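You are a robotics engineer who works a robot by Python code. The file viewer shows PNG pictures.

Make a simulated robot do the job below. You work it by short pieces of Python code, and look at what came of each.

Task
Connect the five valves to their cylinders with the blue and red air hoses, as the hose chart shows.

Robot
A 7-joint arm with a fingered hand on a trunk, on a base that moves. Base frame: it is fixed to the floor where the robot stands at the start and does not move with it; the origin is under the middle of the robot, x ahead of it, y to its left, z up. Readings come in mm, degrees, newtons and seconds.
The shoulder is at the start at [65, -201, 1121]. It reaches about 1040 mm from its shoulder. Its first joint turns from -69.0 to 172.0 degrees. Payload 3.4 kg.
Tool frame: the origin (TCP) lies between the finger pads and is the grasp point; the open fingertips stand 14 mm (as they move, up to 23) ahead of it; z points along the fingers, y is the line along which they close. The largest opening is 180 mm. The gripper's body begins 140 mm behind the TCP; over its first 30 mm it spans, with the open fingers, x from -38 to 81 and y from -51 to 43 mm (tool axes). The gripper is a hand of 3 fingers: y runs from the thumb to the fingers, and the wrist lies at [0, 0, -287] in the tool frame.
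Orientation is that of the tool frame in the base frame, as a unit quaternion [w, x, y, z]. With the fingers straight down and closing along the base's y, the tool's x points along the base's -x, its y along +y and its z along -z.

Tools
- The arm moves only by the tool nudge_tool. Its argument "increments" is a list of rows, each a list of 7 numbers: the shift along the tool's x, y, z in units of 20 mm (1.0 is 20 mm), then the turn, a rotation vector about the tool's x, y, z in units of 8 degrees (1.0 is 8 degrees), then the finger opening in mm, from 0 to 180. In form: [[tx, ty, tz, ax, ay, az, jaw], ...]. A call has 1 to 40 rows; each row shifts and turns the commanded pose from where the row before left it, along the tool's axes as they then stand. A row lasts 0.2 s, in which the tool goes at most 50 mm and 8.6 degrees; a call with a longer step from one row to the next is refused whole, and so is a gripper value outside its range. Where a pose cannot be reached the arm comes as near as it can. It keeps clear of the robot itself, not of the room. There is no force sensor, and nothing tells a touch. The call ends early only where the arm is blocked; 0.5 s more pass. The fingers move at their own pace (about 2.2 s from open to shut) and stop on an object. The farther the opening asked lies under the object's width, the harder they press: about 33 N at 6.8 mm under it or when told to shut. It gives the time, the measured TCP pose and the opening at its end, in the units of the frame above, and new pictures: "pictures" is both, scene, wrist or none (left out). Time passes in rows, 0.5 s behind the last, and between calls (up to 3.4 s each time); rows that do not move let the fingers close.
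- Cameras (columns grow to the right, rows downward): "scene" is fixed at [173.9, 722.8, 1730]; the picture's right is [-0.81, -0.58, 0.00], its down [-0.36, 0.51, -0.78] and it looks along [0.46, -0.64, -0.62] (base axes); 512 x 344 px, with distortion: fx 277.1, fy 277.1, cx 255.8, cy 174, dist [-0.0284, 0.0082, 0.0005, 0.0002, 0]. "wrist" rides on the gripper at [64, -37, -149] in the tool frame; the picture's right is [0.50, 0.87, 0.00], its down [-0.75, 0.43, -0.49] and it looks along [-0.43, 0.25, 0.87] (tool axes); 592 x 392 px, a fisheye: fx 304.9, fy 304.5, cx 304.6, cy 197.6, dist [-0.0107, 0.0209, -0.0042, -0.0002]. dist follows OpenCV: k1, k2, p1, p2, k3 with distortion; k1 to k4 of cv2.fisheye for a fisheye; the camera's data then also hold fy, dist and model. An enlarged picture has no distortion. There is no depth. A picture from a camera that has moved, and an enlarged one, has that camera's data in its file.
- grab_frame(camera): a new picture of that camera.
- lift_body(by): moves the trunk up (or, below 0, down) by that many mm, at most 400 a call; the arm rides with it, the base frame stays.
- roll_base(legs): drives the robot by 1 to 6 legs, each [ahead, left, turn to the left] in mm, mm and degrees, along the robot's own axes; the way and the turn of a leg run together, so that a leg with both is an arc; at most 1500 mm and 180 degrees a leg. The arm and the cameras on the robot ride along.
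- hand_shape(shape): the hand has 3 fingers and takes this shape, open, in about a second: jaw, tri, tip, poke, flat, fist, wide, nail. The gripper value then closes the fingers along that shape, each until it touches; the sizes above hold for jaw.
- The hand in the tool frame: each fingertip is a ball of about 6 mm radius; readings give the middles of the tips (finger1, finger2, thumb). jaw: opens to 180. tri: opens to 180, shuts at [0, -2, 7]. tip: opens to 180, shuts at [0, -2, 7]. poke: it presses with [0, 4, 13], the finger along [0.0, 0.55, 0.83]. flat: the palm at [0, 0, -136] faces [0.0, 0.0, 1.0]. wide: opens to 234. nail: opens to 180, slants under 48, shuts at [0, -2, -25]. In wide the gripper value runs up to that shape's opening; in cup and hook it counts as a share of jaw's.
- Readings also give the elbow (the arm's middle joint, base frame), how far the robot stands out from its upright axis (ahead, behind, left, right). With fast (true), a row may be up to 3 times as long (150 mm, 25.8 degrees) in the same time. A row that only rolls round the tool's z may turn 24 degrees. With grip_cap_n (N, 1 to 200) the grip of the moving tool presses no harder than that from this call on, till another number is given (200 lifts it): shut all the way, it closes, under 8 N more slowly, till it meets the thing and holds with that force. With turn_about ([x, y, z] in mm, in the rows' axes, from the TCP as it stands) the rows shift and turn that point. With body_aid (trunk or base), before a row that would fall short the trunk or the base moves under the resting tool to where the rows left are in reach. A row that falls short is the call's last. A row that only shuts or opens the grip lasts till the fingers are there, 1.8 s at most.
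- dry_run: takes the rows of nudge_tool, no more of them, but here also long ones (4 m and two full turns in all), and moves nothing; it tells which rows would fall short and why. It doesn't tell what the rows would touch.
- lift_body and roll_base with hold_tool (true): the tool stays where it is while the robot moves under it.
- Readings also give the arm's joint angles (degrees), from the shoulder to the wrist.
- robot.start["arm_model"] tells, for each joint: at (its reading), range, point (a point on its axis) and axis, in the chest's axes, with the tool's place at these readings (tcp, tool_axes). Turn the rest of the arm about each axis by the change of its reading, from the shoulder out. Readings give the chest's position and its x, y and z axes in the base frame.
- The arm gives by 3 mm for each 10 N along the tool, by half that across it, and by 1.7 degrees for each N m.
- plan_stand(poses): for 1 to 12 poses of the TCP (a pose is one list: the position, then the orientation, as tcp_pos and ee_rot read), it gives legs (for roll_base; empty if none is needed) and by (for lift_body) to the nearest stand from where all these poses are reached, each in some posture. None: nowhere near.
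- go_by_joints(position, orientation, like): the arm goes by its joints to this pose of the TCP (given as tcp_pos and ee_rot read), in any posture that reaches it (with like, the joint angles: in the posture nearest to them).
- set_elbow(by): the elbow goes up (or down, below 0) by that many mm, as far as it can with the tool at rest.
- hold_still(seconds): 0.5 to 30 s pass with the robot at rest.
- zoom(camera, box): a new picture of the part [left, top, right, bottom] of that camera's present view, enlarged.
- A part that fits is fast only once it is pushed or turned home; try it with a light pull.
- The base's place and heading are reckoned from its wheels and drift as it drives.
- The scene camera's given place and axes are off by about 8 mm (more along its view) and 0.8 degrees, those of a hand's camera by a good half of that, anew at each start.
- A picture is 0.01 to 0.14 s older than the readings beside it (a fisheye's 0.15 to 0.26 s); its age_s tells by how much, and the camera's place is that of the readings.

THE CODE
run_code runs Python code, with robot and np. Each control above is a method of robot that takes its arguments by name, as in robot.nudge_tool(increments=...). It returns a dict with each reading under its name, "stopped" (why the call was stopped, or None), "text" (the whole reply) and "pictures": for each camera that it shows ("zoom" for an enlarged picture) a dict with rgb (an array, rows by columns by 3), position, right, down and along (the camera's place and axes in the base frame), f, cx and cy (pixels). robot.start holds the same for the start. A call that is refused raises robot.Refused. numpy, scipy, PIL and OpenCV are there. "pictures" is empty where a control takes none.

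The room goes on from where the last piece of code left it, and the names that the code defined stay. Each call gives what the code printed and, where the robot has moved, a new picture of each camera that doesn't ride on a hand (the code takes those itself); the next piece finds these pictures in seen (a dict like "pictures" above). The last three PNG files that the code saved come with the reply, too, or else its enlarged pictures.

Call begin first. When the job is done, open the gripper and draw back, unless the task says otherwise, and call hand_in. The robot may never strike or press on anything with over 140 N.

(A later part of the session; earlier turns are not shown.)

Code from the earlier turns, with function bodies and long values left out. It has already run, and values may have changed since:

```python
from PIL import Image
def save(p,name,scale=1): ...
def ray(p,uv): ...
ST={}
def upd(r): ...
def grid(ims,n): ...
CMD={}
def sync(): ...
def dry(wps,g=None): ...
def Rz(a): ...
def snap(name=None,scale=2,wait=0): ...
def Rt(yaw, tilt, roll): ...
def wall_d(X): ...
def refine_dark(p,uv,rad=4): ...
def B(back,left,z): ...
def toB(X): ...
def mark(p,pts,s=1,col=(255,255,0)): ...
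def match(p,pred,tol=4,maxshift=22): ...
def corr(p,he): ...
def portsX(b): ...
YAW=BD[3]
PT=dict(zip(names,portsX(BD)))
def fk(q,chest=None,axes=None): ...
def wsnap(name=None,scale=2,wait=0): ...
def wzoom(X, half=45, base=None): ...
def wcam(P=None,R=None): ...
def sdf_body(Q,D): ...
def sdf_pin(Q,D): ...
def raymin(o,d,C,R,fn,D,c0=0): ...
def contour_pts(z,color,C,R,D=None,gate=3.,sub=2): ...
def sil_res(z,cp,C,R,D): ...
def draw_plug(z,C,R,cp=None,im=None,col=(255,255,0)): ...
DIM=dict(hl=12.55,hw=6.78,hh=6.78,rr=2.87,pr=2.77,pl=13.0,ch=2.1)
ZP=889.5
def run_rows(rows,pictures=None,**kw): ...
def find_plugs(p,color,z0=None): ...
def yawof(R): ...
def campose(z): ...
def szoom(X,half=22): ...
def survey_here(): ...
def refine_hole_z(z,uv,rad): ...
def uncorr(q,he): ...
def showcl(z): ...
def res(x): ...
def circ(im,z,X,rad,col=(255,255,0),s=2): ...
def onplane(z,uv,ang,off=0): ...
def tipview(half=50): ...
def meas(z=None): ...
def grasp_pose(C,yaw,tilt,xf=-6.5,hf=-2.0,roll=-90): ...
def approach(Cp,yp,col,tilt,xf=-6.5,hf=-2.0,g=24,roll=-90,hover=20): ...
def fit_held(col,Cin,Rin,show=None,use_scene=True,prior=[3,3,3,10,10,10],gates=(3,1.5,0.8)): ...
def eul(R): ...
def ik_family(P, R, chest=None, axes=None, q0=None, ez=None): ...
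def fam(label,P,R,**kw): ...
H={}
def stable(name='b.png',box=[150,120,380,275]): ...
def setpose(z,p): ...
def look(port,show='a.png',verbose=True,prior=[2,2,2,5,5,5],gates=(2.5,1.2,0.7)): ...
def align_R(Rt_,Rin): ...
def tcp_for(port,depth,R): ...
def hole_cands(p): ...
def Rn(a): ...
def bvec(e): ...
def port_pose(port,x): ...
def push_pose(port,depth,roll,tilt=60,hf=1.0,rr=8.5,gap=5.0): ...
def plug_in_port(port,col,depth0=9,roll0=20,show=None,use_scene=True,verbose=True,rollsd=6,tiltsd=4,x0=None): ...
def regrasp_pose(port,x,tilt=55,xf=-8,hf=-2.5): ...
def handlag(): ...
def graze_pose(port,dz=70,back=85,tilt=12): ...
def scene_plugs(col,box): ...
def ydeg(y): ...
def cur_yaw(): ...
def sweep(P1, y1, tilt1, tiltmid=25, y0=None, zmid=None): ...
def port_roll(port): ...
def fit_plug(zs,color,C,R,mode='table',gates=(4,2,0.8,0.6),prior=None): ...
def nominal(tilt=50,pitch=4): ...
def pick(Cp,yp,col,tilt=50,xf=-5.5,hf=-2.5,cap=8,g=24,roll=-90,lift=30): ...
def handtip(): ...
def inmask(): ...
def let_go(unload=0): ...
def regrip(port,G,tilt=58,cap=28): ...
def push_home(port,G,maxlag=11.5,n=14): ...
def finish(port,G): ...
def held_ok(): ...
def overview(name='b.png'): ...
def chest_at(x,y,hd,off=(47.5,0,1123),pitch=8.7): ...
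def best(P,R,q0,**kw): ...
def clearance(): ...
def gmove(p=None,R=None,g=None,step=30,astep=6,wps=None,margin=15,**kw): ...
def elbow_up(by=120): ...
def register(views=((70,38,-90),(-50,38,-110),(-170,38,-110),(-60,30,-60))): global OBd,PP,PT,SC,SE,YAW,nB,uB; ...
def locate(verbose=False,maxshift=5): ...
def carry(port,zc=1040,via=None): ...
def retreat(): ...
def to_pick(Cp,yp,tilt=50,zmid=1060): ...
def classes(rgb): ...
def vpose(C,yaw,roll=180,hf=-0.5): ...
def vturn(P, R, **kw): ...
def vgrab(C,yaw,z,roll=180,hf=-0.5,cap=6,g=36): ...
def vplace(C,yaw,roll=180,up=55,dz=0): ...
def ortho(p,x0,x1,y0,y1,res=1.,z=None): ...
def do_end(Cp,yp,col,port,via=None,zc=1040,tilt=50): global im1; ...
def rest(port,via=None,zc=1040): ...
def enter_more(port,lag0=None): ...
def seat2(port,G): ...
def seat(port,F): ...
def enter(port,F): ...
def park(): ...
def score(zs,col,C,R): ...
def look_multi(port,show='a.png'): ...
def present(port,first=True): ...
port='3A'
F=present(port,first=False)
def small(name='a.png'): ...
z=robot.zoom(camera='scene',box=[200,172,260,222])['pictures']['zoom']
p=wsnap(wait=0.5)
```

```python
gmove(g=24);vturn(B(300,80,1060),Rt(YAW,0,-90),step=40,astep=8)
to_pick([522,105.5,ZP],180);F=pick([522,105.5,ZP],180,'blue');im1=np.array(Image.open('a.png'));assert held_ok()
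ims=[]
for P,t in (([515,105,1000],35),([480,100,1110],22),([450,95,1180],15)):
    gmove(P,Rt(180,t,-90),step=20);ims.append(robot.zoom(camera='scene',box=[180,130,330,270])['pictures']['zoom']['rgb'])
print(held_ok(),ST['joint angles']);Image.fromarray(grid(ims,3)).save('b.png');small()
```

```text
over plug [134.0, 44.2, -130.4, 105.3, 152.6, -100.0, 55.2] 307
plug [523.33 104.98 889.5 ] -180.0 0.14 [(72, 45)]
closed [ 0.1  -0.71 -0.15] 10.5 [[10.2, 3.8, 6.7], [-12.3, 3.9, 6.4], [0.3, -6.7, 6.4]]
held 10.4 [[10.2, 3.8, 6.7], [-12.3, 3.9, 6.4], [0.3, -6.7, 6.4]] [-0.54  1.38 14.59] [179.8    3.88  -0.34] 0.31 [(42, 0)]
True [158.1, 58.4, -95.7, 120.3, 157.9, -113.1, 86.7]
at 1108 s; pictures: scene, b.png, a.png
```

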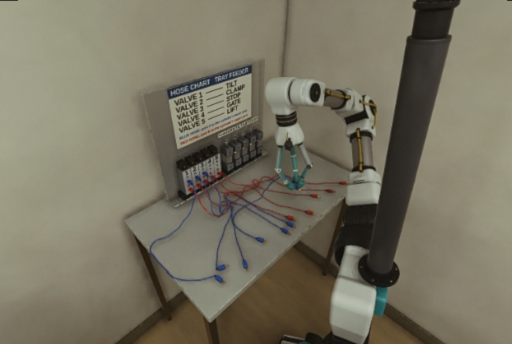

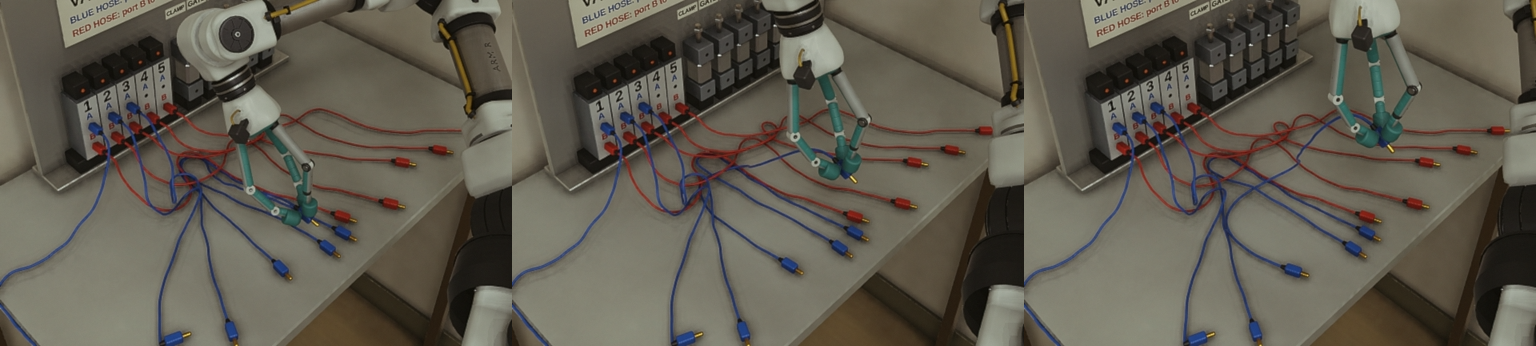

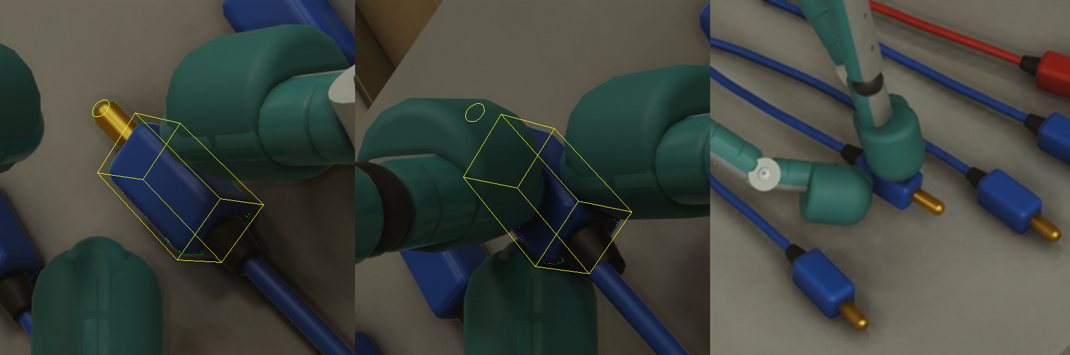

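```python
def carry(port,zc=1040,via=None):
    y0=ydeg(H['yaw']);P0=CMD['p'].copy();b=toB(PT[port])
    if P0[2]<980: gmove(P0+Rz(y0)@[-15,0,70],Rt(y0,35,-90),step=20,astep=5)
    if via is not None:
        for v in via: gmove(v,step=25)
    for P,R in sweep(B(115,b[1],max(b[2]+50,1010)),YAW+360,38,28,y0=y0,zmid=zc):
        if wall_d(ST['elbow'])<200 or ST['elbow'][2]<1180: elbow_up()
        gmove(P,R,step=25,astep=6)
    print('carried',ST['joint angles'],ST['fingertips'])
rest('4A',zc=1110);park();overview()
```

```text
carried [139.5, 66.0, -117.8, 132.9, 70.5, -82.3, -95.3] [[10.2, 3.8, 6.7], [-11.1, 3.7, 6.8], [-0.1, -6.4, 5.8]]
holes ['5A'] 0.01
in hand [-1.23  3.14 16.72] [-0.69  6.44  0.74] 83
holes ['5A'] 0.01
tip in/left/up [-13.13  -0.1   -1.07] ang left/up [-1.33  0.8 ] Cin [-1.36  3.26 17.  ] 0.18 [(29, 0), (7, 19)] holes 1
d [ 1.18 -0.22 -0.35 -0.01  0.04  0.01]
holes ['5A'] 0.01
tip in/left/up [-5.24  0.54 -0.14] ang left/up [-1.39  0.95] Cin [-1.37  3.33 17.03] 0.16 [(28, 0), (5, 19)] holes 1
mouth [-1.91 -0.12 -0.5 ] 4
  hand [ 0.31 -0.03 -0.25] lag 0.0 chg 312
  hand [ 1.11  0.35 -0.3 ] lag -1.4 chg 448
  hand [ 4.32 -0.13  0.29] lag -0.4 chg 1368
  hand [ 4.93 -0.49  0.52] lag -1.9 chg 2986
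  hand [ 6.75 -0.47  0.82] lag -2.3 chg 3519
  hand [8.87 0.15 0.38] lag -2.4 chg 4570
4A depth 6.9 roll 17 pitch 0.1 yaw -1.4 rms 0.24 [29, 4] holes 1
4A depth 6.2 roll 16 pitch 0.4 yaw -1.0 rms 0.24 [145, 31] holes 1
regrip 11.5 [[10.6, 4.6, 6.9], [-10.4, 5.3, 7.4], [0.1, -5.5, 4.3]]
4A depth 6.7 roll 20 pitch -3.5 yaw -1.8 rms 0.29 [28, 5] holes 1
  depth 6.5 pitch -3.2 yaw -1.7 | hand 6.6 lag 0.1 [29, 9] 1
  depth 6.4 pitch -1.3 yaw -2.1 | hand 6.5 lag 2.4 [24, 8] 1
  depth 6.4 pitch -0.5 yaw -1.5 | hand 7.2 lag 3.9 [18, 3] 1
  depth 7.3 pitch -0.4 yaw -0.3 | hand 8.5 lag 4.8 [27, 7] 1
  depth 8.3 pitch -0.2 yaw -1.1 | hand 10.0 lag 4.8 [19, 8] 1
  depth 8.6 pitch -0.4 yaw -1.2 | hand 10.3 lag 6.0 [22, 7] 1
  depth 11.9 pitch -2.0 yaw -3.7 | hand 13.2 lag 4.6 [16, 5] 1
  depth 12.7 pitch 0.3 yaw -1.7 | hand 14.1 lag 5.2 [21, 5] 1
  depth 12.9 pitch -0.3 yaw -1.6 | hand 14.5 lag 6.3 [24, 11] 1
  depth 12.6 pitch -0.2 yaw -1.2 | hand 14.8 lag 7.5 [21, 3] 1
pull: hand gave 1.6, lag 2.0
4A depth 12.2 roll 14 pitch 1.1 yaw 1.1 rms 0.14 [114, 29] holes 1
at 1167 s; pictures: scene, a.png, b.png
```

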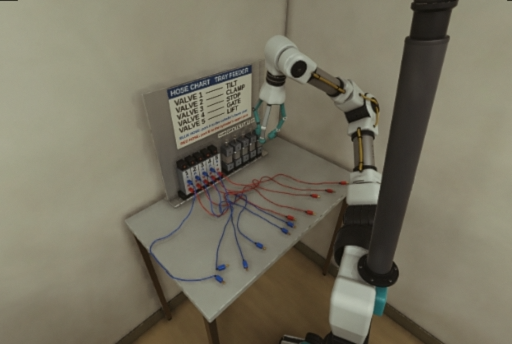

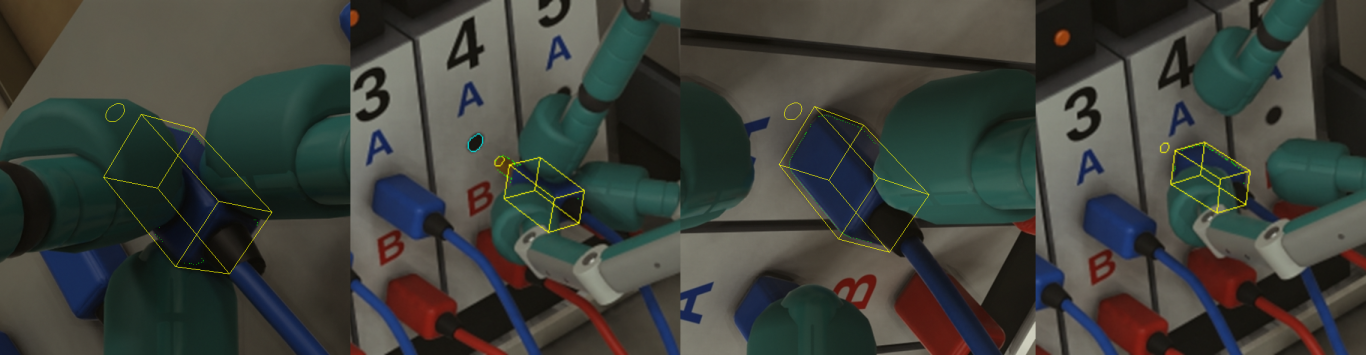

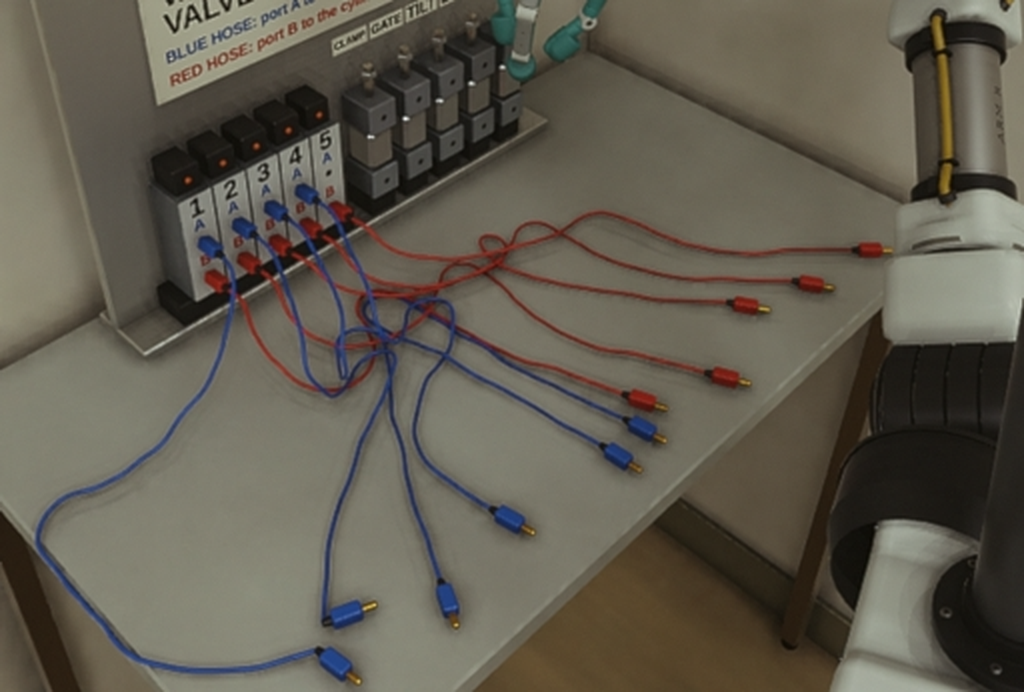

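```python
def vmove(Cp,yp,col,C1,y1,g=28,hf=0,up=45):
    Cp=np.array([Cp[0],Cp[1],ZP]);Pg,Rg=vpose(Cp,yp);sync();gmove(Pg+[0,0,130],Rz(0)@CMD['R'] if False else Rt(cur_yaw(),0,-90),g=g,step=40,astep=8)
    vturn(Pg+[0,0,80],Rg,astep=8);sync();gmove(Pg+[0,0,25],Rg);upd(robot.hold_still(seconds=0.5))
    z=wzoom(Cp,55);C,R,cps,rms,n=fit_plug([z],col,Cp,Rz(yp),gates=(6,3,2,0.8));print(C,yawof(R),rms,n);im0=draw_plug(z,C,R,cps[0])
    if rms>0.4 or n[0][0]<50: Image.fromarray(im0).save('a.png');raise RuntimeError('bad fit')
    vgrab(C,yawof(R),z,hf=hf,g=g);Image.fromarray(np.hstack([im0,np.array(Image.open('a.png'))])).resize((1065,355)).save('a.png')
    t=np.array(ST['fingertips']);assert (t[0,1]+t[1,1])/2-t[2,1]>18,'not held'
    vplace([C1[0],C1[1],ZP],y1,up=up);gmove(g=24)
    vturn(CMD['p']+[0,0,60],Rt(y1,0,-90),astep=8)
pl=scene_plugs('red',[275,160,365,225]);print(pl)
Cp,yp=max(pl,key=lambda a:a[0][1])
vmove(Cp+[1,-2,0],yp,'red',[505,-42],190)
print(scene_plugs('blue',[240,205,310,270]),scene_plugs('red',[275,160,365,225]))
```

```text
[(array([ 404.59, -356.62,  889.5 ]), -137.7871735554082), (array([ 435.92, -261.97,  889.5 ]), -153.532299090428), (array([ 478.25, -188.84,  889.5 ]), -154.11802322030738), (array([448.17, -81.22, 889.5 ]), -158.09963785310896), (array([499.5,  -5.7, 889.5]), -164.37123138395785)]
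Traceback (most recent call last):
  File "code99", line 4, in vmove
    vturn(Pg+[0,0,80],Rg,astep=8);sync();gmove(Pg+[0,0,25],Rg);upd(robot.hold_still(seconds=0.5))
    ~~~~~^^^^^^^^^^^^^^^^^^^^^^^^
  File "code85", line 18, in vturn
    return gmove(P,R,**kw)
  File "code79", line 12, in gmove
    r=run_rows(rows[:n],**kw);rows=rows[n:]
  File "code26", line 12, in run_rows
    e=perr(); sync(); raise RuntimeError('stopped: '+str(e)+r['text'])
                      ^^^^^^^^^^^^^^^^^^^^^^^^^^^^^^^^^^^^^^^^^^^^^^^^
RuntimeError: stopped: (array([ 4.27, -0.56,  6.42]), array([0.11, 0.31, 7.19]))clock: 1171.2
tcp_pos: [504.2, -5.1, 1010.2]
ee_rot: [-0.002, -0.494, 0.87, 0.002]
grip_width: 29.3
shape: jaw
fingertips: [[17.1, 10.1, 7.5], [-17.9, 10.5, 7.0], [0.0, -20.6, 7.4]]
joint angles: [146.9, 85.6, -98.3, 144.2, 126.1, -109.4, -74.8]
elbow: [325.7, -291.5, 1166.9]
out of reach, approached as far as the arm can: row 2 (row 2: joint 4 at its end (1 is at the shoulder); short by 7.0 mm and 7.0 degrees)
joints allow a turn about the tool's z of: [240.0, -90.0]
trunk travel left (down, up): [-230.0, 312.0]
robot x, y, heading: [116.8, 264.4, 9.9]
stands out: [395.0, 286.0, 268.0, 660.0]
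chest position: [165.9, 265.5, 1124.6]
chest axes: [[0.9741, 0.1702, -0.149], [-0.1713, 0.9852, 0.0054], [0.1477, 0.0202, 0.9888]]
at 1171 s; pictures: scene, 2207_zoom.png
```

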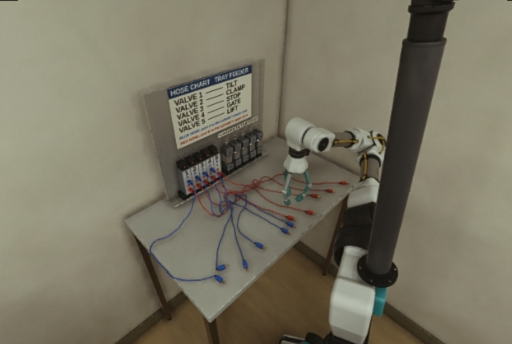

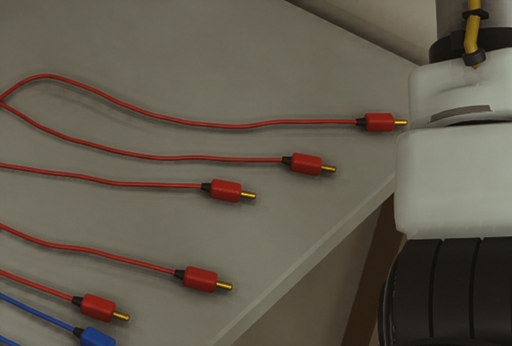

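```python
r=upd(robot.lift_body(by=130));sync();print(r['tcp_pos'],r['chest position'],r['joint angles'])
gmove(CMD['p']+[40,0,-60],Rt(cur_yaw(),0,-90));elbow_up();print(ST['joint angles'])
print(dry([(vpose(Cp,yp)[0]+[0,0,60],vpose(Cp,yp)[1]),vpose(Cp,yp)])['text'])
vmove(Cp+[1,-2,0],yp,'red',[505,-42],190)
print(scene_plugs('blue',[240,205,310,270]),scene_plugs('red',[275,160,365,225]))
```

```text
[502.5, -4.1, 1139.1] [130.9, 259.9, 1253.9] [91.7, 80.7, -51.7, 140.1, 121.2, -113.7, -73.4]
[163.3, 75.0, -143.7, 138.5, 112.2, -90.5, -84.0]
would fall short: row 1, 2 (row 1: joint 3, 4 at its end (1 is at the shoulder); short by 71.0 mm and 24.0 degrees; another posture of the arm reaches the last pose; with body_aid the robot looks for a place from which the rows are in reach)
fingertips at the last pose, as now bent (base frame): [[480.0, 2.0, 890.0], [514.0, 12.0, 890.0], [505.0, -23.0, 890.0]]
Traceback (most recent call last):
  File "code100", line 5, in <module>
    vmove(Cp+[1,-2,0],yp,'red',[505,-42],190)
    ~~~~~^^^^^^^^^^^^^^^^^^^^^^^^^^^^^^^^^^^^
  File "code99", line 3, in vmove
    Cp=np.array([Cp[0],Cp[1],ZP]);Pg,Rg=vpose(Cp,yp);sync();gmove(Pg+[0,0,130],Rz(0)@CMD['R'] if False else Rt(cur_yaw(),0,-90),g=g,step=40,astep=8)
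                                                            ~~~~~^^^^^^^^^^^^^^^^^^^^^^^^^^^^^^^^^^^^^^^^^^^^^^^^^^^^^^^^^^^^^^^^^^^^^^^^^^^^^^^^^^^
  File "code79", line 12, in gmove
    r=run_rows(rows[:n],**kw);rows=rows[n:]
  File "code26", line 12, in run_rows
    e=perr(); sync(); raise RuntimeError('stopped: '+str(e)+r['text'])
                      ^^^^^^^^^^^^^^^^^^^^^^^^^^^^^^^^^^^^^^^^^^^^^^^^
RuntimeError: stopped: (array([18.17, -0.16, 23.3 ]), array([-0.01,  0.26, -0.21]))clock: 1179.1
tcp_pos: [518.1, -4.7, 1049.3]
ee_rot: [-0.002, -0.495, 0.869, 0.001]
grip_width: 29.3
shape: jaw
fingertips: [[17.1, 10.1, 7.5], [-17.9, 10.5, 7.0], [0.0, -20.6, 7.4]]
joint angles: [162.5, 81.5, -144.9, 144.4, 107.3, -92.6, -80.7]
elbow: [296.9, -291.4, 1314.9]
out of reach, approached as far as the arm can: row 2 (row 2: joint 3, 4 at its end (1 is at the shoulder); short by 28.0 mm and 0.0 degrees)
joints allow a turn about the tool's z of: [250.0, -90.0]
trunk travel left (down, up): [-360.0, 182.0]
robot x, y, heading: [116.8, 264.4, 9.9]
stands out: [409.0, 286.0, 268.0, 662.0]
chest position: [130.5, 258.9, 1252.0]
chest axes: [[0.9846, 0.1714, -0.0331], [-0.1713, 0.9852, 0.0056], [0.0335, 0.0001, 0.9994]]
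at 1179 s; pictures: scene
```

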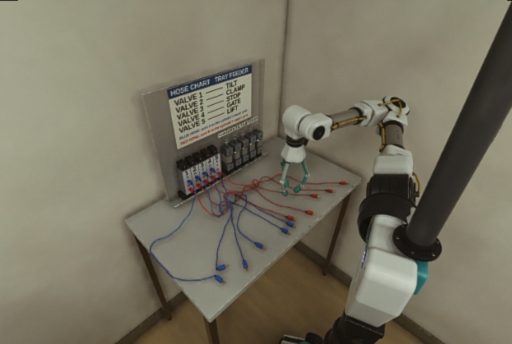

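```python
gmove([600,20,1150],CMD['R'])
r=upd(robot.roll_base(legs=[[-70,0,-3]]));print(r['stopped'],r['robot x, y, heading'],r['tcp_pos'])
r=upd(robot.lift_body(by=-90));sync();print(r['tcp_pos'],r['chest position'],r['joint angles'])
gmove(B(200,20,1090),Rt(YAW,20,-90));sync()
register(views=((-40,38,-110),(-170,38,-110),(-110,30,-60),(-110,40,-130)));print(ST['robot x, y, heading'],clearance())
pl=scene_plugs('red',[275,160,365,225]);print(pl)
```

```text
None [49.3, 254.4, 6.5] [514.2, -17.2, 1145.5]
[514.6, -17.2, 1057.7] [82.9, 251.4, 1164.5] [100.6, 71.3, -61.3, 128.9, 113.5, -114.4, -76.4]
[5, 5, 5, 9]
shift [-0.94 -2.56 -0.34 -0.09] 0.44410648211923587
[49.1, 254.5, 6.5] 120.40760942943552
[(array([ 403.03, -357.98,  889.5 ]), -137.7324897876615), (array([ 434.53, -263.49,  889.5 ]), -154.00020859056107), (array([ 476.94, -190.38,  889.5 ]), -154.12110173631456), (array([447.01, -82.75, 889.5 ]), -158.23992819484477), (array([498.39,  -7.3 , 889.5 ]), -164.33547119766922)]
at 1202 s; pictures: scene, 2244_zoom.png
```

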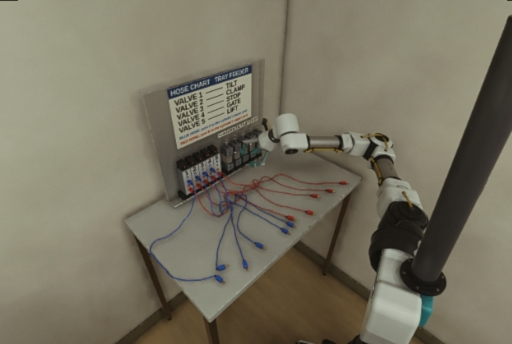

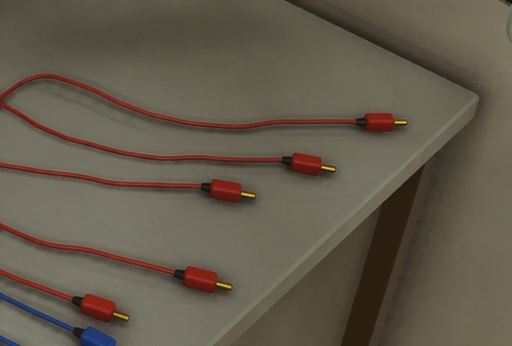

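```python
gmove(B(200,-50,1080),Rt(YAW,10,-90),g=28);elbow_up()
Cp,yp=max(pl,key=lambda a:a[0][1])
vmove(Cp+[1,-1,0],yp,'red',[505,-42],190)
print(scene_plugs('blue',[240,205,310,270]),scene_plugs('red',[275,160,365,225]))
```

```text
[498.73 -11.48 889.79] -169.25127147295495 0.11053546177261499 [(110, 65)]
closed 16.8 [[7.8, 6.1, 6.1], [-8.3, 7.0, 5.9], [0.2, -15.1, 7.2]]
lifted 16.8 [[7.8, 6.1, 6.1], [-7.7, 5.6, 6.4], [0.8, -15.5, 7.2]]
[(array([480.54,  23.17, 889.5 ]), -177.95689463956927), (array([481.83,  65.36, 889.5 ]), 177.3941070659405), (array([522.44, 182.25, 889.5 ]), -175.5518876620497), (array([518.66, 277.41, 889.5 ]), 144.41674277395464)] [(array([ 403.01, -358.  ,  889.5 ]), -137.88045247260825), (array([ 434.6 , -263.38,  889.5 ]), -153.5625646013617), (array([ 476.92, -190.41,  889.5 ]), -154.33576059499993), (array([502.67, -42.5 , 889.5 ]), -154.5678001410869), (array([446.63, -82.82, 889.5 ]), -160.0914307106868)]
at 1235 s; pictures: scene, a.png
```

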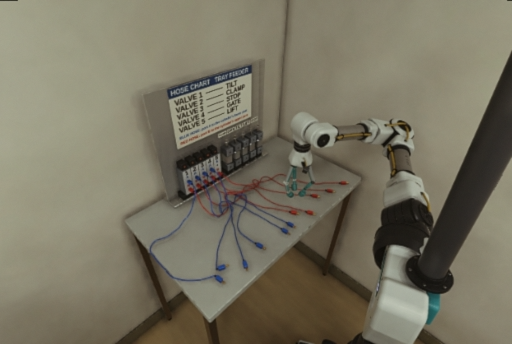

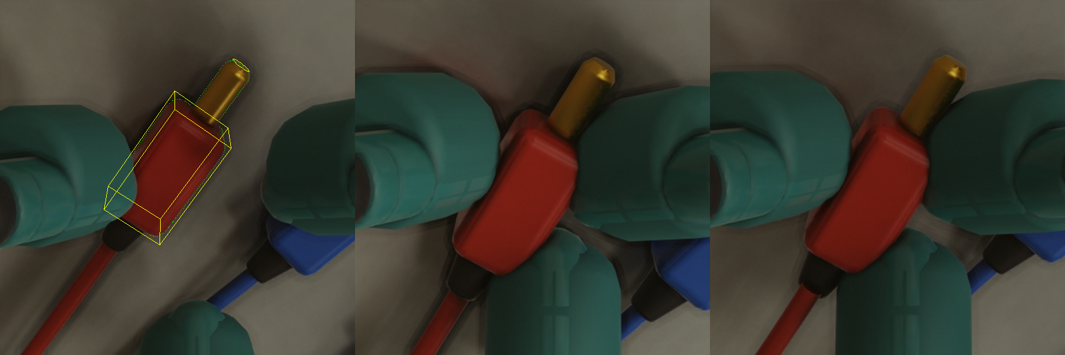

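```python
to_pick([482,21,ZP],179);F=pick([482,21,ZP],179,'blue');im1=np.array(Image.open('a.png'));assert held_ok()
ims=[]
for P,t in (([478,20,1000],35),([450,20,1110],22),([415,25,1190],12)):
    gmove(P,Rt(180,t,-90),step=20);ims.append(robot.zoom(camera='scene',box=[180,130,330,270])['pictures']['zoom']['rgb'])
print(held_ok(),ST['joint angles']);Image.fromarray(grid(ims,3)).save('b.png');small()
```

```text
over plug [122.6, 44.5, -128.3, 94.1, 144.6, -105.9, 46.6] 261
plug [482.78  20.45 889.5 ] 179.3 0.13 [(102, 45)]
closed [-0.72  0.55  1.16] 11.8 [[9.8, 3.8, 7.0], [-12.1, 4.4, 6.8], [0.3, -7.0, 4.5]]
held 11.6 [[10.1, 4.7, 7.2], [-10.9, 4.8, 7.0], [0.1, -6.0, 4.6]] [-0.52  2.22 13.85] [173.41 -11.86   1.09] 0.33 [(55, 16)]
True [160.5, 60.2, -108.9, 119.5, 147.6, -112.2, 72.0]
at 1255 s; pictures: scene, b.png, a.png
```

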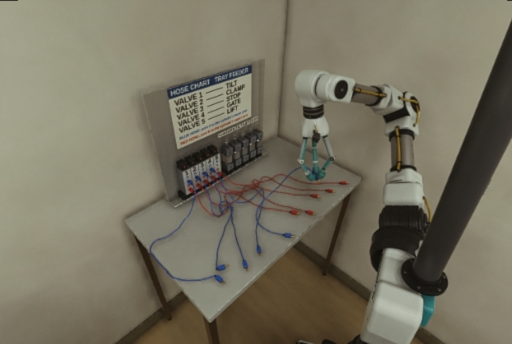

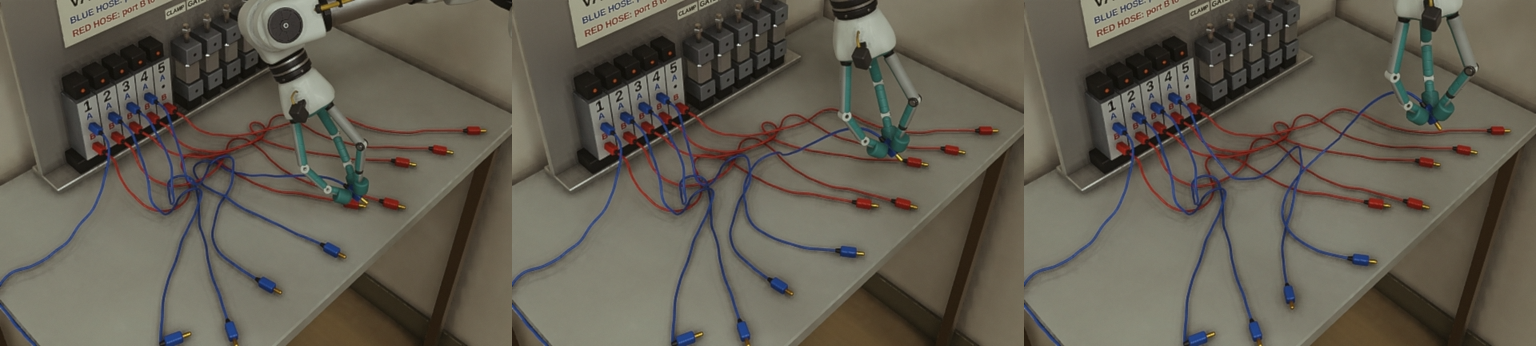

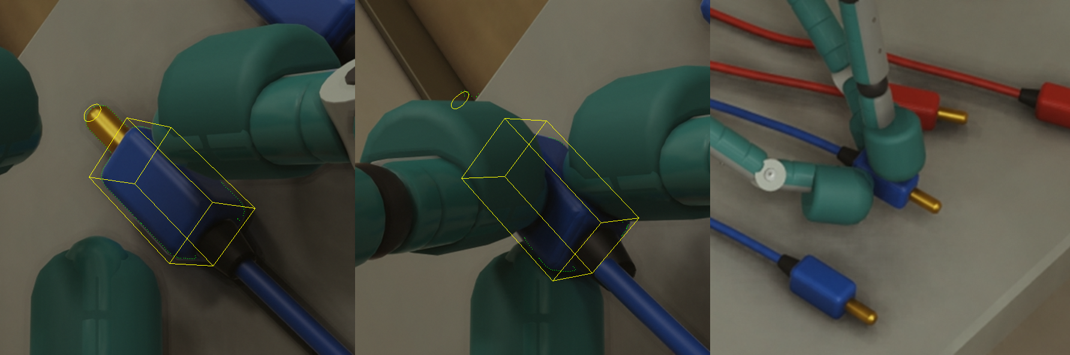

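```python
z=robot.zoom(camera='scene',box=[225,170,305,260])['pictures']['zoom'];save(z,'a.png',1.5)
p=wsnap();Image.fromarray(ortho(p,440,800,-60,280,0.45,z=895)).save('b.png')
```

```text
at 1255 s; pictures: a.png, b.png
```

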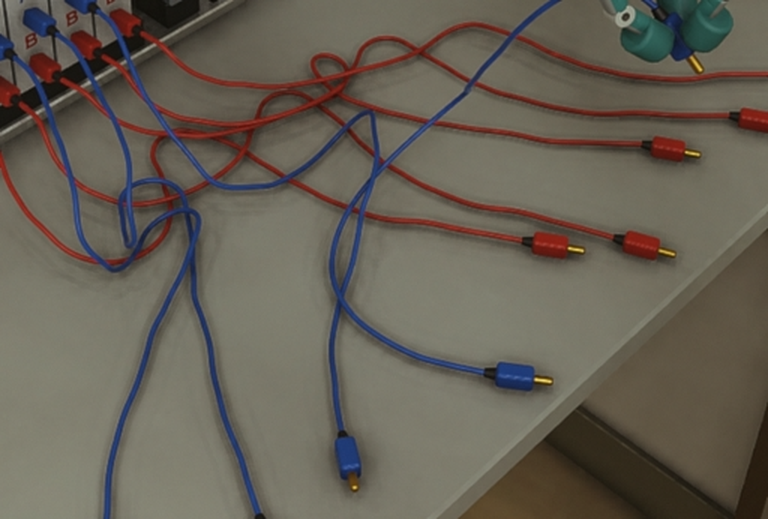

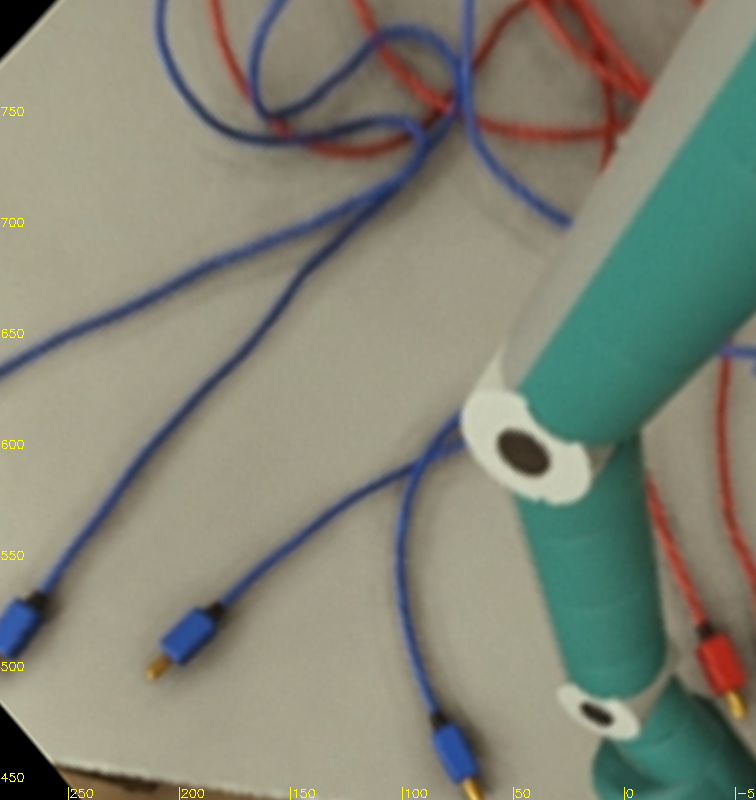

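```python
rest('5A',zc=1110);park();overview()
```

```text
carried [130.9, 58.3, -122.8, 119.0, 66.2, -69.9, -100.0] [[10.1, 4.7, 7.2], [-10.7, 5.8, 5.5], [-0.1, -7.0, 6.2]]
holes ['CLAMPl'] 0.0
in hand [-1.18  3.87 14.64] [0.11 8.73 0.29] 89
holes ['CLAMPl'] 0.0
tip in/left/up [-15.94   0.46  -1.17] ang left/up [ 0.42 -1.29] Cin [-1.26  3.84 14.82] 0.19 [(35, 0), (8, 20)] holes 1
d [ 0.04  0.03 -0.04 -0.    0.    0.  ]
holes ['CLAMPl'] 0.01
tip in/left/up [-4.65  0.83  1.32] ang left/up [ 0.18 -0.53] Cin [-1.52  3.99 15.45] 0.19 [(36, 0), (4, 21)] holes 1
mouth [-2.6  -0.16 -0.36] 2
  hand [-1.58  0.56 -0.77] lag -1.2 chg 476
  hand [ 0.68  0.25 -1.31] lag -1.1 chg 503
  hand [ 2.15  0.3  -0.82] lag -1.8 chg 903
  hand [ 4.39 -0.11  0.58] lag -1.8 chg 2002
  hand [ 5.38 -0.25  1.06] lag -3.0 chg 2618
  hand [7.77 0.01 0.97] lag -2.8 chg 3740
  hand [ 8.52 -0.27  0.4 ] lag -4.2 chg 4353
5A depth 7.8 roll 13 pitch -1.0 yaw -0.6 rms 0.26 [29, 5] holes 2
5A depth 6.5 roll 12 pitch 2.1 yaw 0.6 rms 0.28 [122, 27] holes 2
regrip 12.5 [[9.6, 6.4, 5.3], [-10.4, 5.1, 6.4], [-0.1, -4.5, 3.8]]
5A depth 7.1 roll 12 pitch -4.2 yaw -0.4 rms 0.13 [25, 9] holes 1
  depth 6.7 pitch -3.5 yaw -0.6 | hand 7.3 lag -0.2 [23, 8] 1
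  depth 7.0 pitch -0.7 yaw 0.4 | hand 7.9 lag 1.4 [21, 3] 2
  depth 6.6 pitch 2.8 yaw 0.7 | hand 8.1 lag 3.4 [20, 8] 1
  depth 8.1 pitch -3.3 yaw -1.7 | hand 9.2 lag 4.5 [21, 8] 2
  depth 8.4 pitch -2.3 yaw -0.3 | hand 9.9 lag 5.3 [22, 7] 2
  depth 8.5 pitch 0.7 yaw 1.5 | hand 10.5 lag 6.2 [23, 7] 2
  depth 11.4 pitch -3.8 yaw -1.4 | hand 13.0 lag 5.2 [25, 6] 2
  depth 12.6 pitch 2.5 yaw 1.6 | hand 14.8 lag 4.9 [21, 5] 2
  depth 12.6 pitch 3.3 yaw 1.7 | hand 14.9 lag 6.3 [23, 5] 2
  depth 12.8 pitch -1.8 yaw -1.9 | hand 15.2 lag 7.5 [22, 5] 2
pull: hand gave 0.8, lag 1.9
5A depth 12.3 roll 11 pitch 0.9 yaw 1.1 rms 0.17 [121, 32] holes 2
at 1310 s; pictures: scene, a.png, b.png
```

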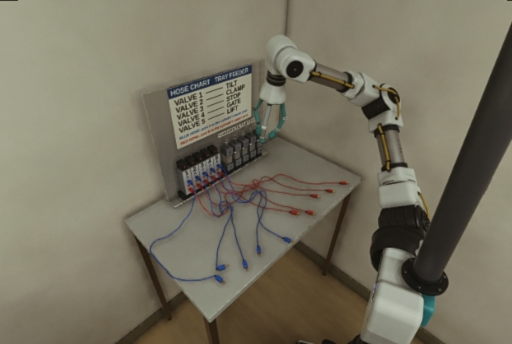

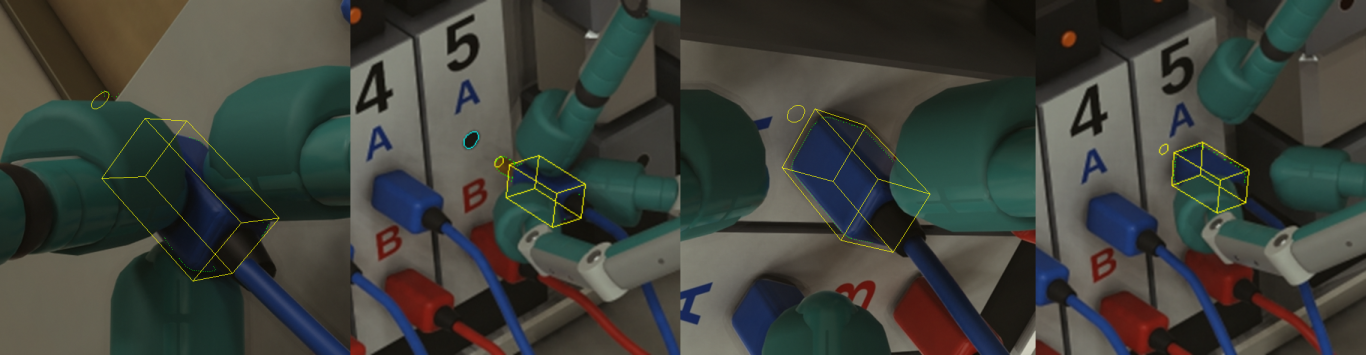

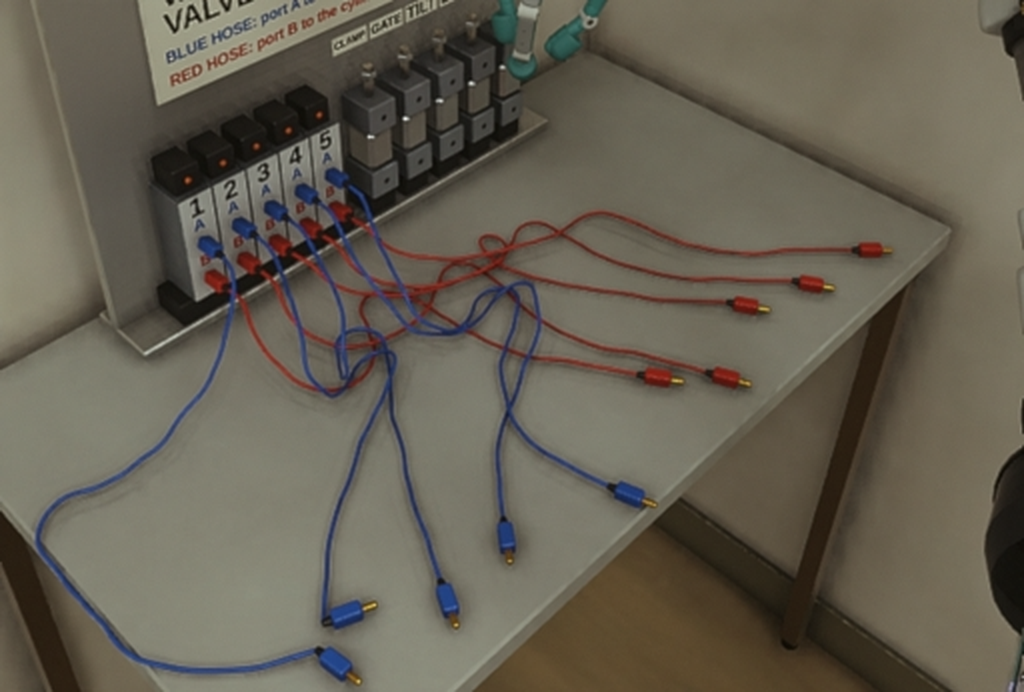

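```python
pl=sorted(scene_plugs('blue',[185,205,320,310]),key=lambda a:a[0][1]);print(pl)
Cp,yp=pl[0];gmove(B(220,20,1120),Rt(YAW,15,-90),step=40)
do_end(Cp+[1.5,-2,0],yp-1.5,'blue','LIFTl',zc=1060);park();overview()
```

```text
[(array([451.1 ,  97.08, 889.5 ]), -168.67479152523177), (array([513.8 , 199.66, 889.5 ]), 132.24032283088675), (array([517.48, 278.29, 889.5 ]), 144.01610882921986), (array([575.3 , 335.33, 889.5 ]), -118.48565093787688), (array([554.06, 374.02, 889.5 ]), 179.39734103870444)]
over plug [126.2, 31.6, -131.5, 100.0, 149.6, -99.2, 44.5] 337
plug [454.31  94.85 889.5 ] -169.4 0.29 [(85, 29)]
closed [-0.64 -0.97 -1.14] 18.7 [[11.7, 6.1, 6.2], [-10.9, 3.6, 5.2], [-0.2, -9.7, 4.8]]
held 17.8 [[10.9, 4.5, 6.1], [-11.5, 3.4, 5.8], [0.1, -8.8, 4.7]] [ 0.1   1.94 14.71] [-176.34    1.68   -0.72] 0.19 [(42, 3)]
carried [134.7, 85.9, -123.2, 113.9, 67.2, -66.9, -132.0] [[11.3, 5.3, 6.2], [-11.1, 3.5, 6.4], [0.5, -7.6, 4.9]]
holes ['CLAMPl', 'GATEl', 'LIFTl', 'LIFTu', 'STOPl'] 0.07
in hand [ 0.29  2.1  14.88] [-3.83  3.89  1.74] 99
holes ['CLAMPl', 'GATEl', 'LIFTl', 'LIFTu', 'STOPl'] 0.06
tip in/left/up [-15.69  -0.9    2.38] ang left/up [-3.75  2.46] Cin [ 0.4   2.11 14.63] 0.24 [(37, 15), (8, 20)] holes 5
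d [ 1.41 -1.72 -1.3  -0.03  0.02  0.04]
holes ['CLAMPl', 'GATEl', 'LIFTu', 'STOPl', 'STOPu', 'TILTl'] 0.06
tip in/left/up [-5.    0.24 -0.36] ang left/up [-1.35  1.24] Cin [ 0.34  2.88 14.5 ] 0.18 [(37, 16), (7, 18)] holes 6
mouth [-2.99 -0.09  0.08] 1
  hand [-0.83 -0.44  0.23] lag -0.0 chg 302
  hand [-0.19  0.28  0.5 ] lag -1.6 chg 704
  hand [3.11 0.07 0.01] lag -0.5 chg 1690
  hand [4.46 0.05 0.59] lag -1.3 chg 3520
  hand [6.83 0.15 0.65] lag -1.2 chg 5329
LIFTl depth 5.9 roll 8 pitch -4.0 yaw -4.2 rms 0.24 [38, 6] holes 5
LIFTl depth 4.9 roll 3 pitch -3.5 yaw -2.8 rms 0.32 [166, 19] holes 6
regrip 13.5 [[11.0, 5.4, 7.7], [-10.0, 4.8, 5.4], [-0.8, -6.7, 3.4]]
LIFTl depth 5.7 roll 5 pitch -6.3 yaw -4.1 rms 0.11 [28, 6] holes 6
  depth 5.6 pitch -4.8 yaw -3.0 | hand 5.8 lag -0.1 [25, 7] 6
  depth 6.0 pitch -2.5 yaw -1.9 | hand 6.6 lag 1.2 [32, 6] 5
  depth 7.0 pitch -2.1 yaw -0.6 | hand 8.2 lag 1.9 [31, 6] 6
  depth 7.2 pitch -1.1 yaw -0.9 | hand 8.9 lag 3.3 [27, 7] 6
  depth 8.0 pitch -1.0 yaw -0.8 | hand 10.0 lag 4.5 [29, 8] 5
  depth 8.6 pitch -1.7 yaw -0.9 | hand 10.9 lag 5.0 [31, 8] 6
  depth 8.8 pitch -2.5 yaw -2.2 | hand 11.5 lag 5.9 [28, 8] 6
  depth 12.8 pitch -3.2 yaw -2.6 | hand 15.1 lag 3.9 [26, 8] 5
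  depth 12.8 pitch -1.7 yaw -2.9 | hand 15.8 lag 5.4 [22, 7] 5
  depth 12.9 pitch -2.6 yaw -2.1 | hand 16.4 lag 6.3 [23, 8] 5
  depth 13.0 pitch -3.0 yaw -1.9 | hand 16.8 lag 7.3 [24, 8] 5
pull: hand gave 1.8, lag 1.8
LIFTl depth 11.6 roll 4 pitch 1.3 yaw 0.4 rms 0.25 [129, 24] holes 6
at 1402 s; pictures: scene, a.png, b.png
```

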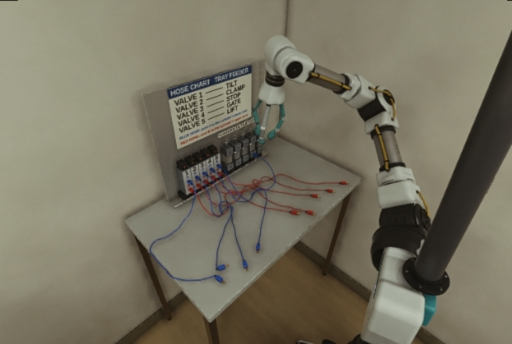

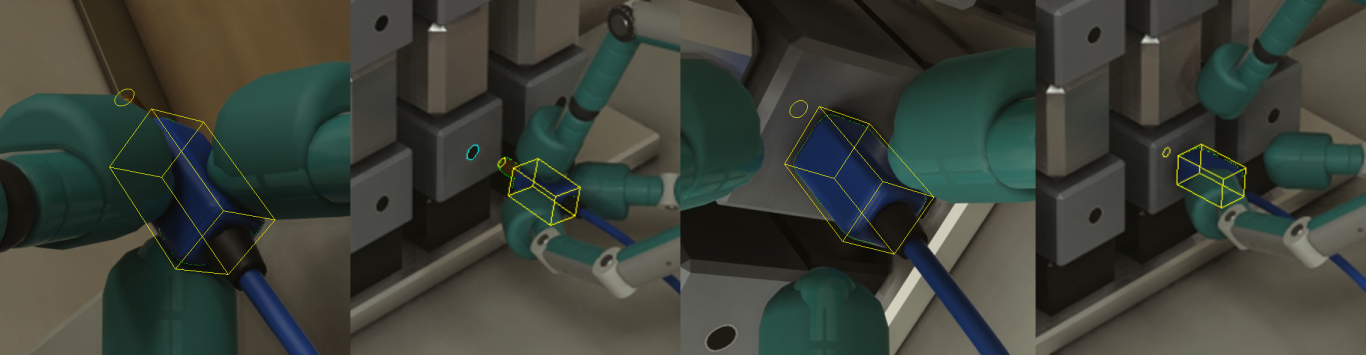

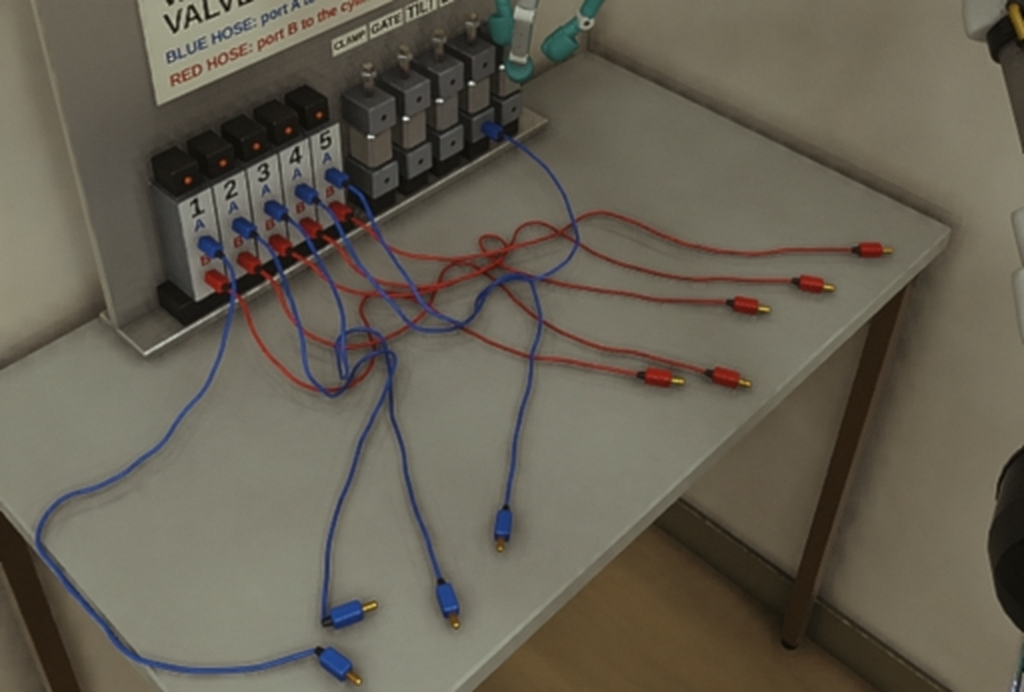

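```python
pl=sorted(scene_plugs('blue',[185,205,320,310]),key=lambda a:a[0][1]);print(pl)
Cp,yp=pl[0];gmove(B(220,20,1120),Rt(YAW,15,-90),step=40)
do_end(Cp+[1.5,-2,0],yp-1.5,'blue','GATEl',zc=1060);park();overview()
```

```text
[(array([523.31, 191.13, 889.5 ]), 118.21884576512763), (array([517.47, 278.27, 889.5 ]), 144.12458334148204), (array([575.3 , 335.33, 889.5 ]), -118.48565093787688), (array([554.06, 374.02, 889.5 ]), 179.39734103870444)]
over plug [124.7, 58.2, -125.1, 109.9, 152.5, -61.6, 96.0] 186
plug [526.47 187.39 889.5 ] 118.2 0.09 [(94, 45)]
closed [ 1.41 -0.37 -1.75] 18.2 [[11.0, 4.8, 6.5], [-11.2, 3.4, 5.3], [-0.4, -9.0, 5.4]]
held 17.6 [[11.0, 4.8, 6.5], [-11.2, 3.4, 5.3], [-0.4, -9.0, 5.4]] [-0.27  1.87 14.28] [115.57   3.81   0.36] 0.22 [(80, 0)]
carried [131.1, 75.9, -123.1, 119.3, 63.4, -68.1, -115.9] [[10.8, 5.3, 5.4], [-10.3, 4.3, 6.2], [0.5, -8.5, 4.0]]
holes ['CLAMPl', 'GATEl', 'GATEu', 'TILTl', 'TILTu'] 0.06
in hand [-0.22  1.46 14.85] [-1.58  6.99 -0.52] 71
holes ['CLAMPl', 'GATEl', 'GATEu', 'TILTl', 'TILTu'] 0.07
tip in/left/up [-15.23   0.05   0.87] ang left/up [-1.36 -0.32] Cin [-0.19  1.46 14.76] 0.14 [(31, 0), (7, 14)] holes 5
d [ 1.68 -0.34 -0.04 -0.01  0.07 -0.03]
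holes ['CLAMPl', 'GATEu', 'TILTl', 'TILTu'] 0.07
tip in/left/up [-5.24  0.45 -1.05] ang left/up [-2.01  1.17] Cin [-0.06  2.32 14.49] 0.14 [(30, 0), (6, 19)] holes 4
mouth [-3.06 -0.3   0.32] 2
  hand [-0.09  0.73 -1.3 ] lag 0.8 chg 547
  hand [ 2.54  0.03 -0.05] lag 1.2 chg 1110
  hand [ 3.32 -0.85  0.25] lag -0.2 chg 1573
  hand [ 5.58  0.02 -0.37] lag -0.1 chg 2074
  hand [ 6.3  -0.49  0.68] lag -1.6 chg 2733
  hand [ 8.65 -0.23  0.43] lag -1.5 chg 4221
GATEl depth 7.4 roll 9 pitch -2.7 yaw -2.6 rms 0.11 [29, 4] holes 4
GATEl depth 7.2 roll 8 pitch 1.3 yaw -0.5 rms 0.33 [99, 29] holes 4
regrip 12.1 [[10.0, 5.1, 6.9], [-10.2, 5.0, 6.6], [0.1, -5.3, 3.4]]
GATEl depth 7.1 roll 9 pitch -4.7 yaw -3.4 rms 0.23 [21, 7] holes 3
  depth 7.2 pitch -4.6 yaw -3.1 | hand 7.3 lag -0.2 [24, 4] 3
  depth 7.1 pitch -1.1 yaw -1.1 | hand 7.8 lag 1.5 [20, 6] 4
  depth 7.2 pitch -1.5 yaw -0.7 | hand 8.2 lag 3.3 [21, 4] 4
  depth 7.6 pitch -0.3 yaw -1.9 | hand 8.7 lag 5.0 [18, 6] 4
  depth 8.4 pitch -0.8 yaw -1.2 | hand 9.8 lag 5.4 [17, 6] 4
  depth 8.7 pitch -0.5 yaw -0.8 | hand 10.8 lag 5.9 [18, 6] 4
  depth 9.1 pitch -0.8 yaw -1.0 | hand 11.2 lag 7.0 [20, 6] 4
  depth 12.9 pitch -0.5 yaw -3.1 | hand 14.8 lag 4.9 [16, 7] 3
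  depth 13.1 pitch -1.4 yaw -2.4 | hand 15.0 lag 6.2 [21, 6] 4
  depth 13.1 pitch -2.6 yaw -3.0 | hand 15.7 lag 6.9 [17, 6] 4
  depth 13.2 pitch -3.0 yaw -3.0 | hand 16.3 lag 7.9 [20, 7] 4
pull: hand gave 1.6, lag 1.5
GATEl depth 12.3 roll 7 pitch 3.0 yaw 1.1 rms 0.25 [122, 33] holes 4
at 1492 s; pictures: scene, a.png, b.png
```

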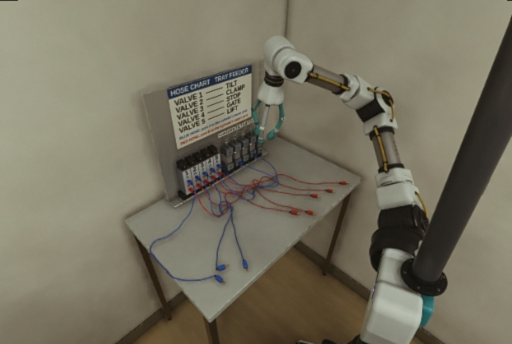

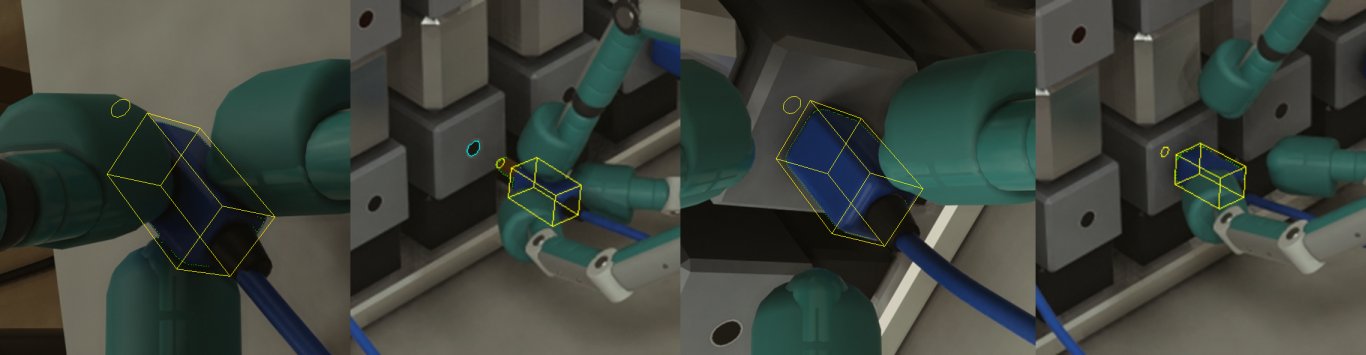

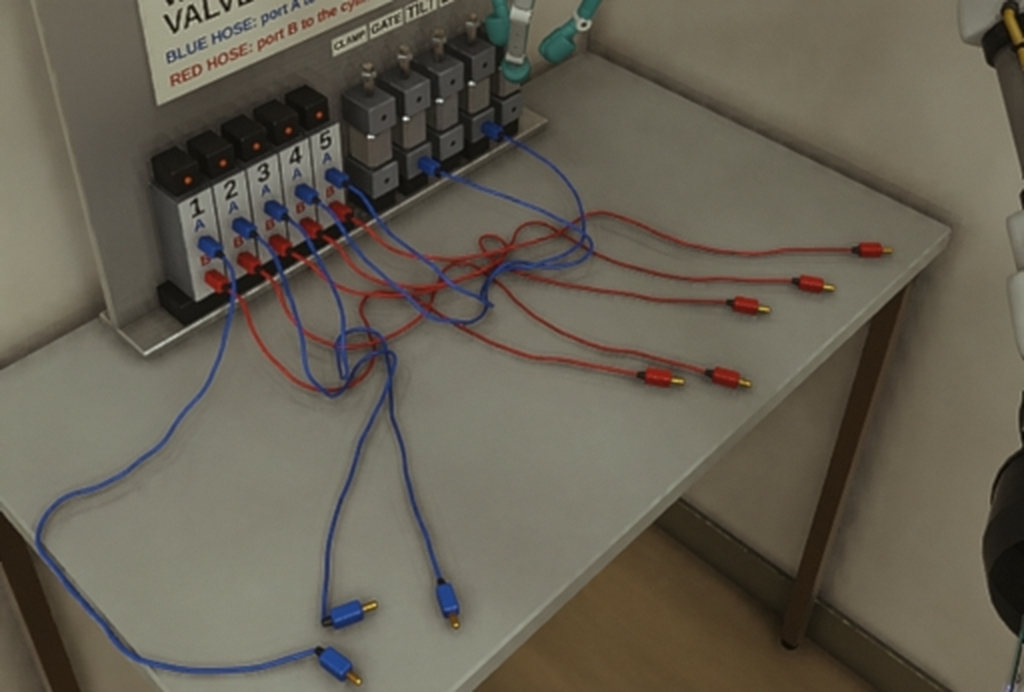

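```python
import inspect
overview()
```

```text
at 1492 s; pictures: b.png
```

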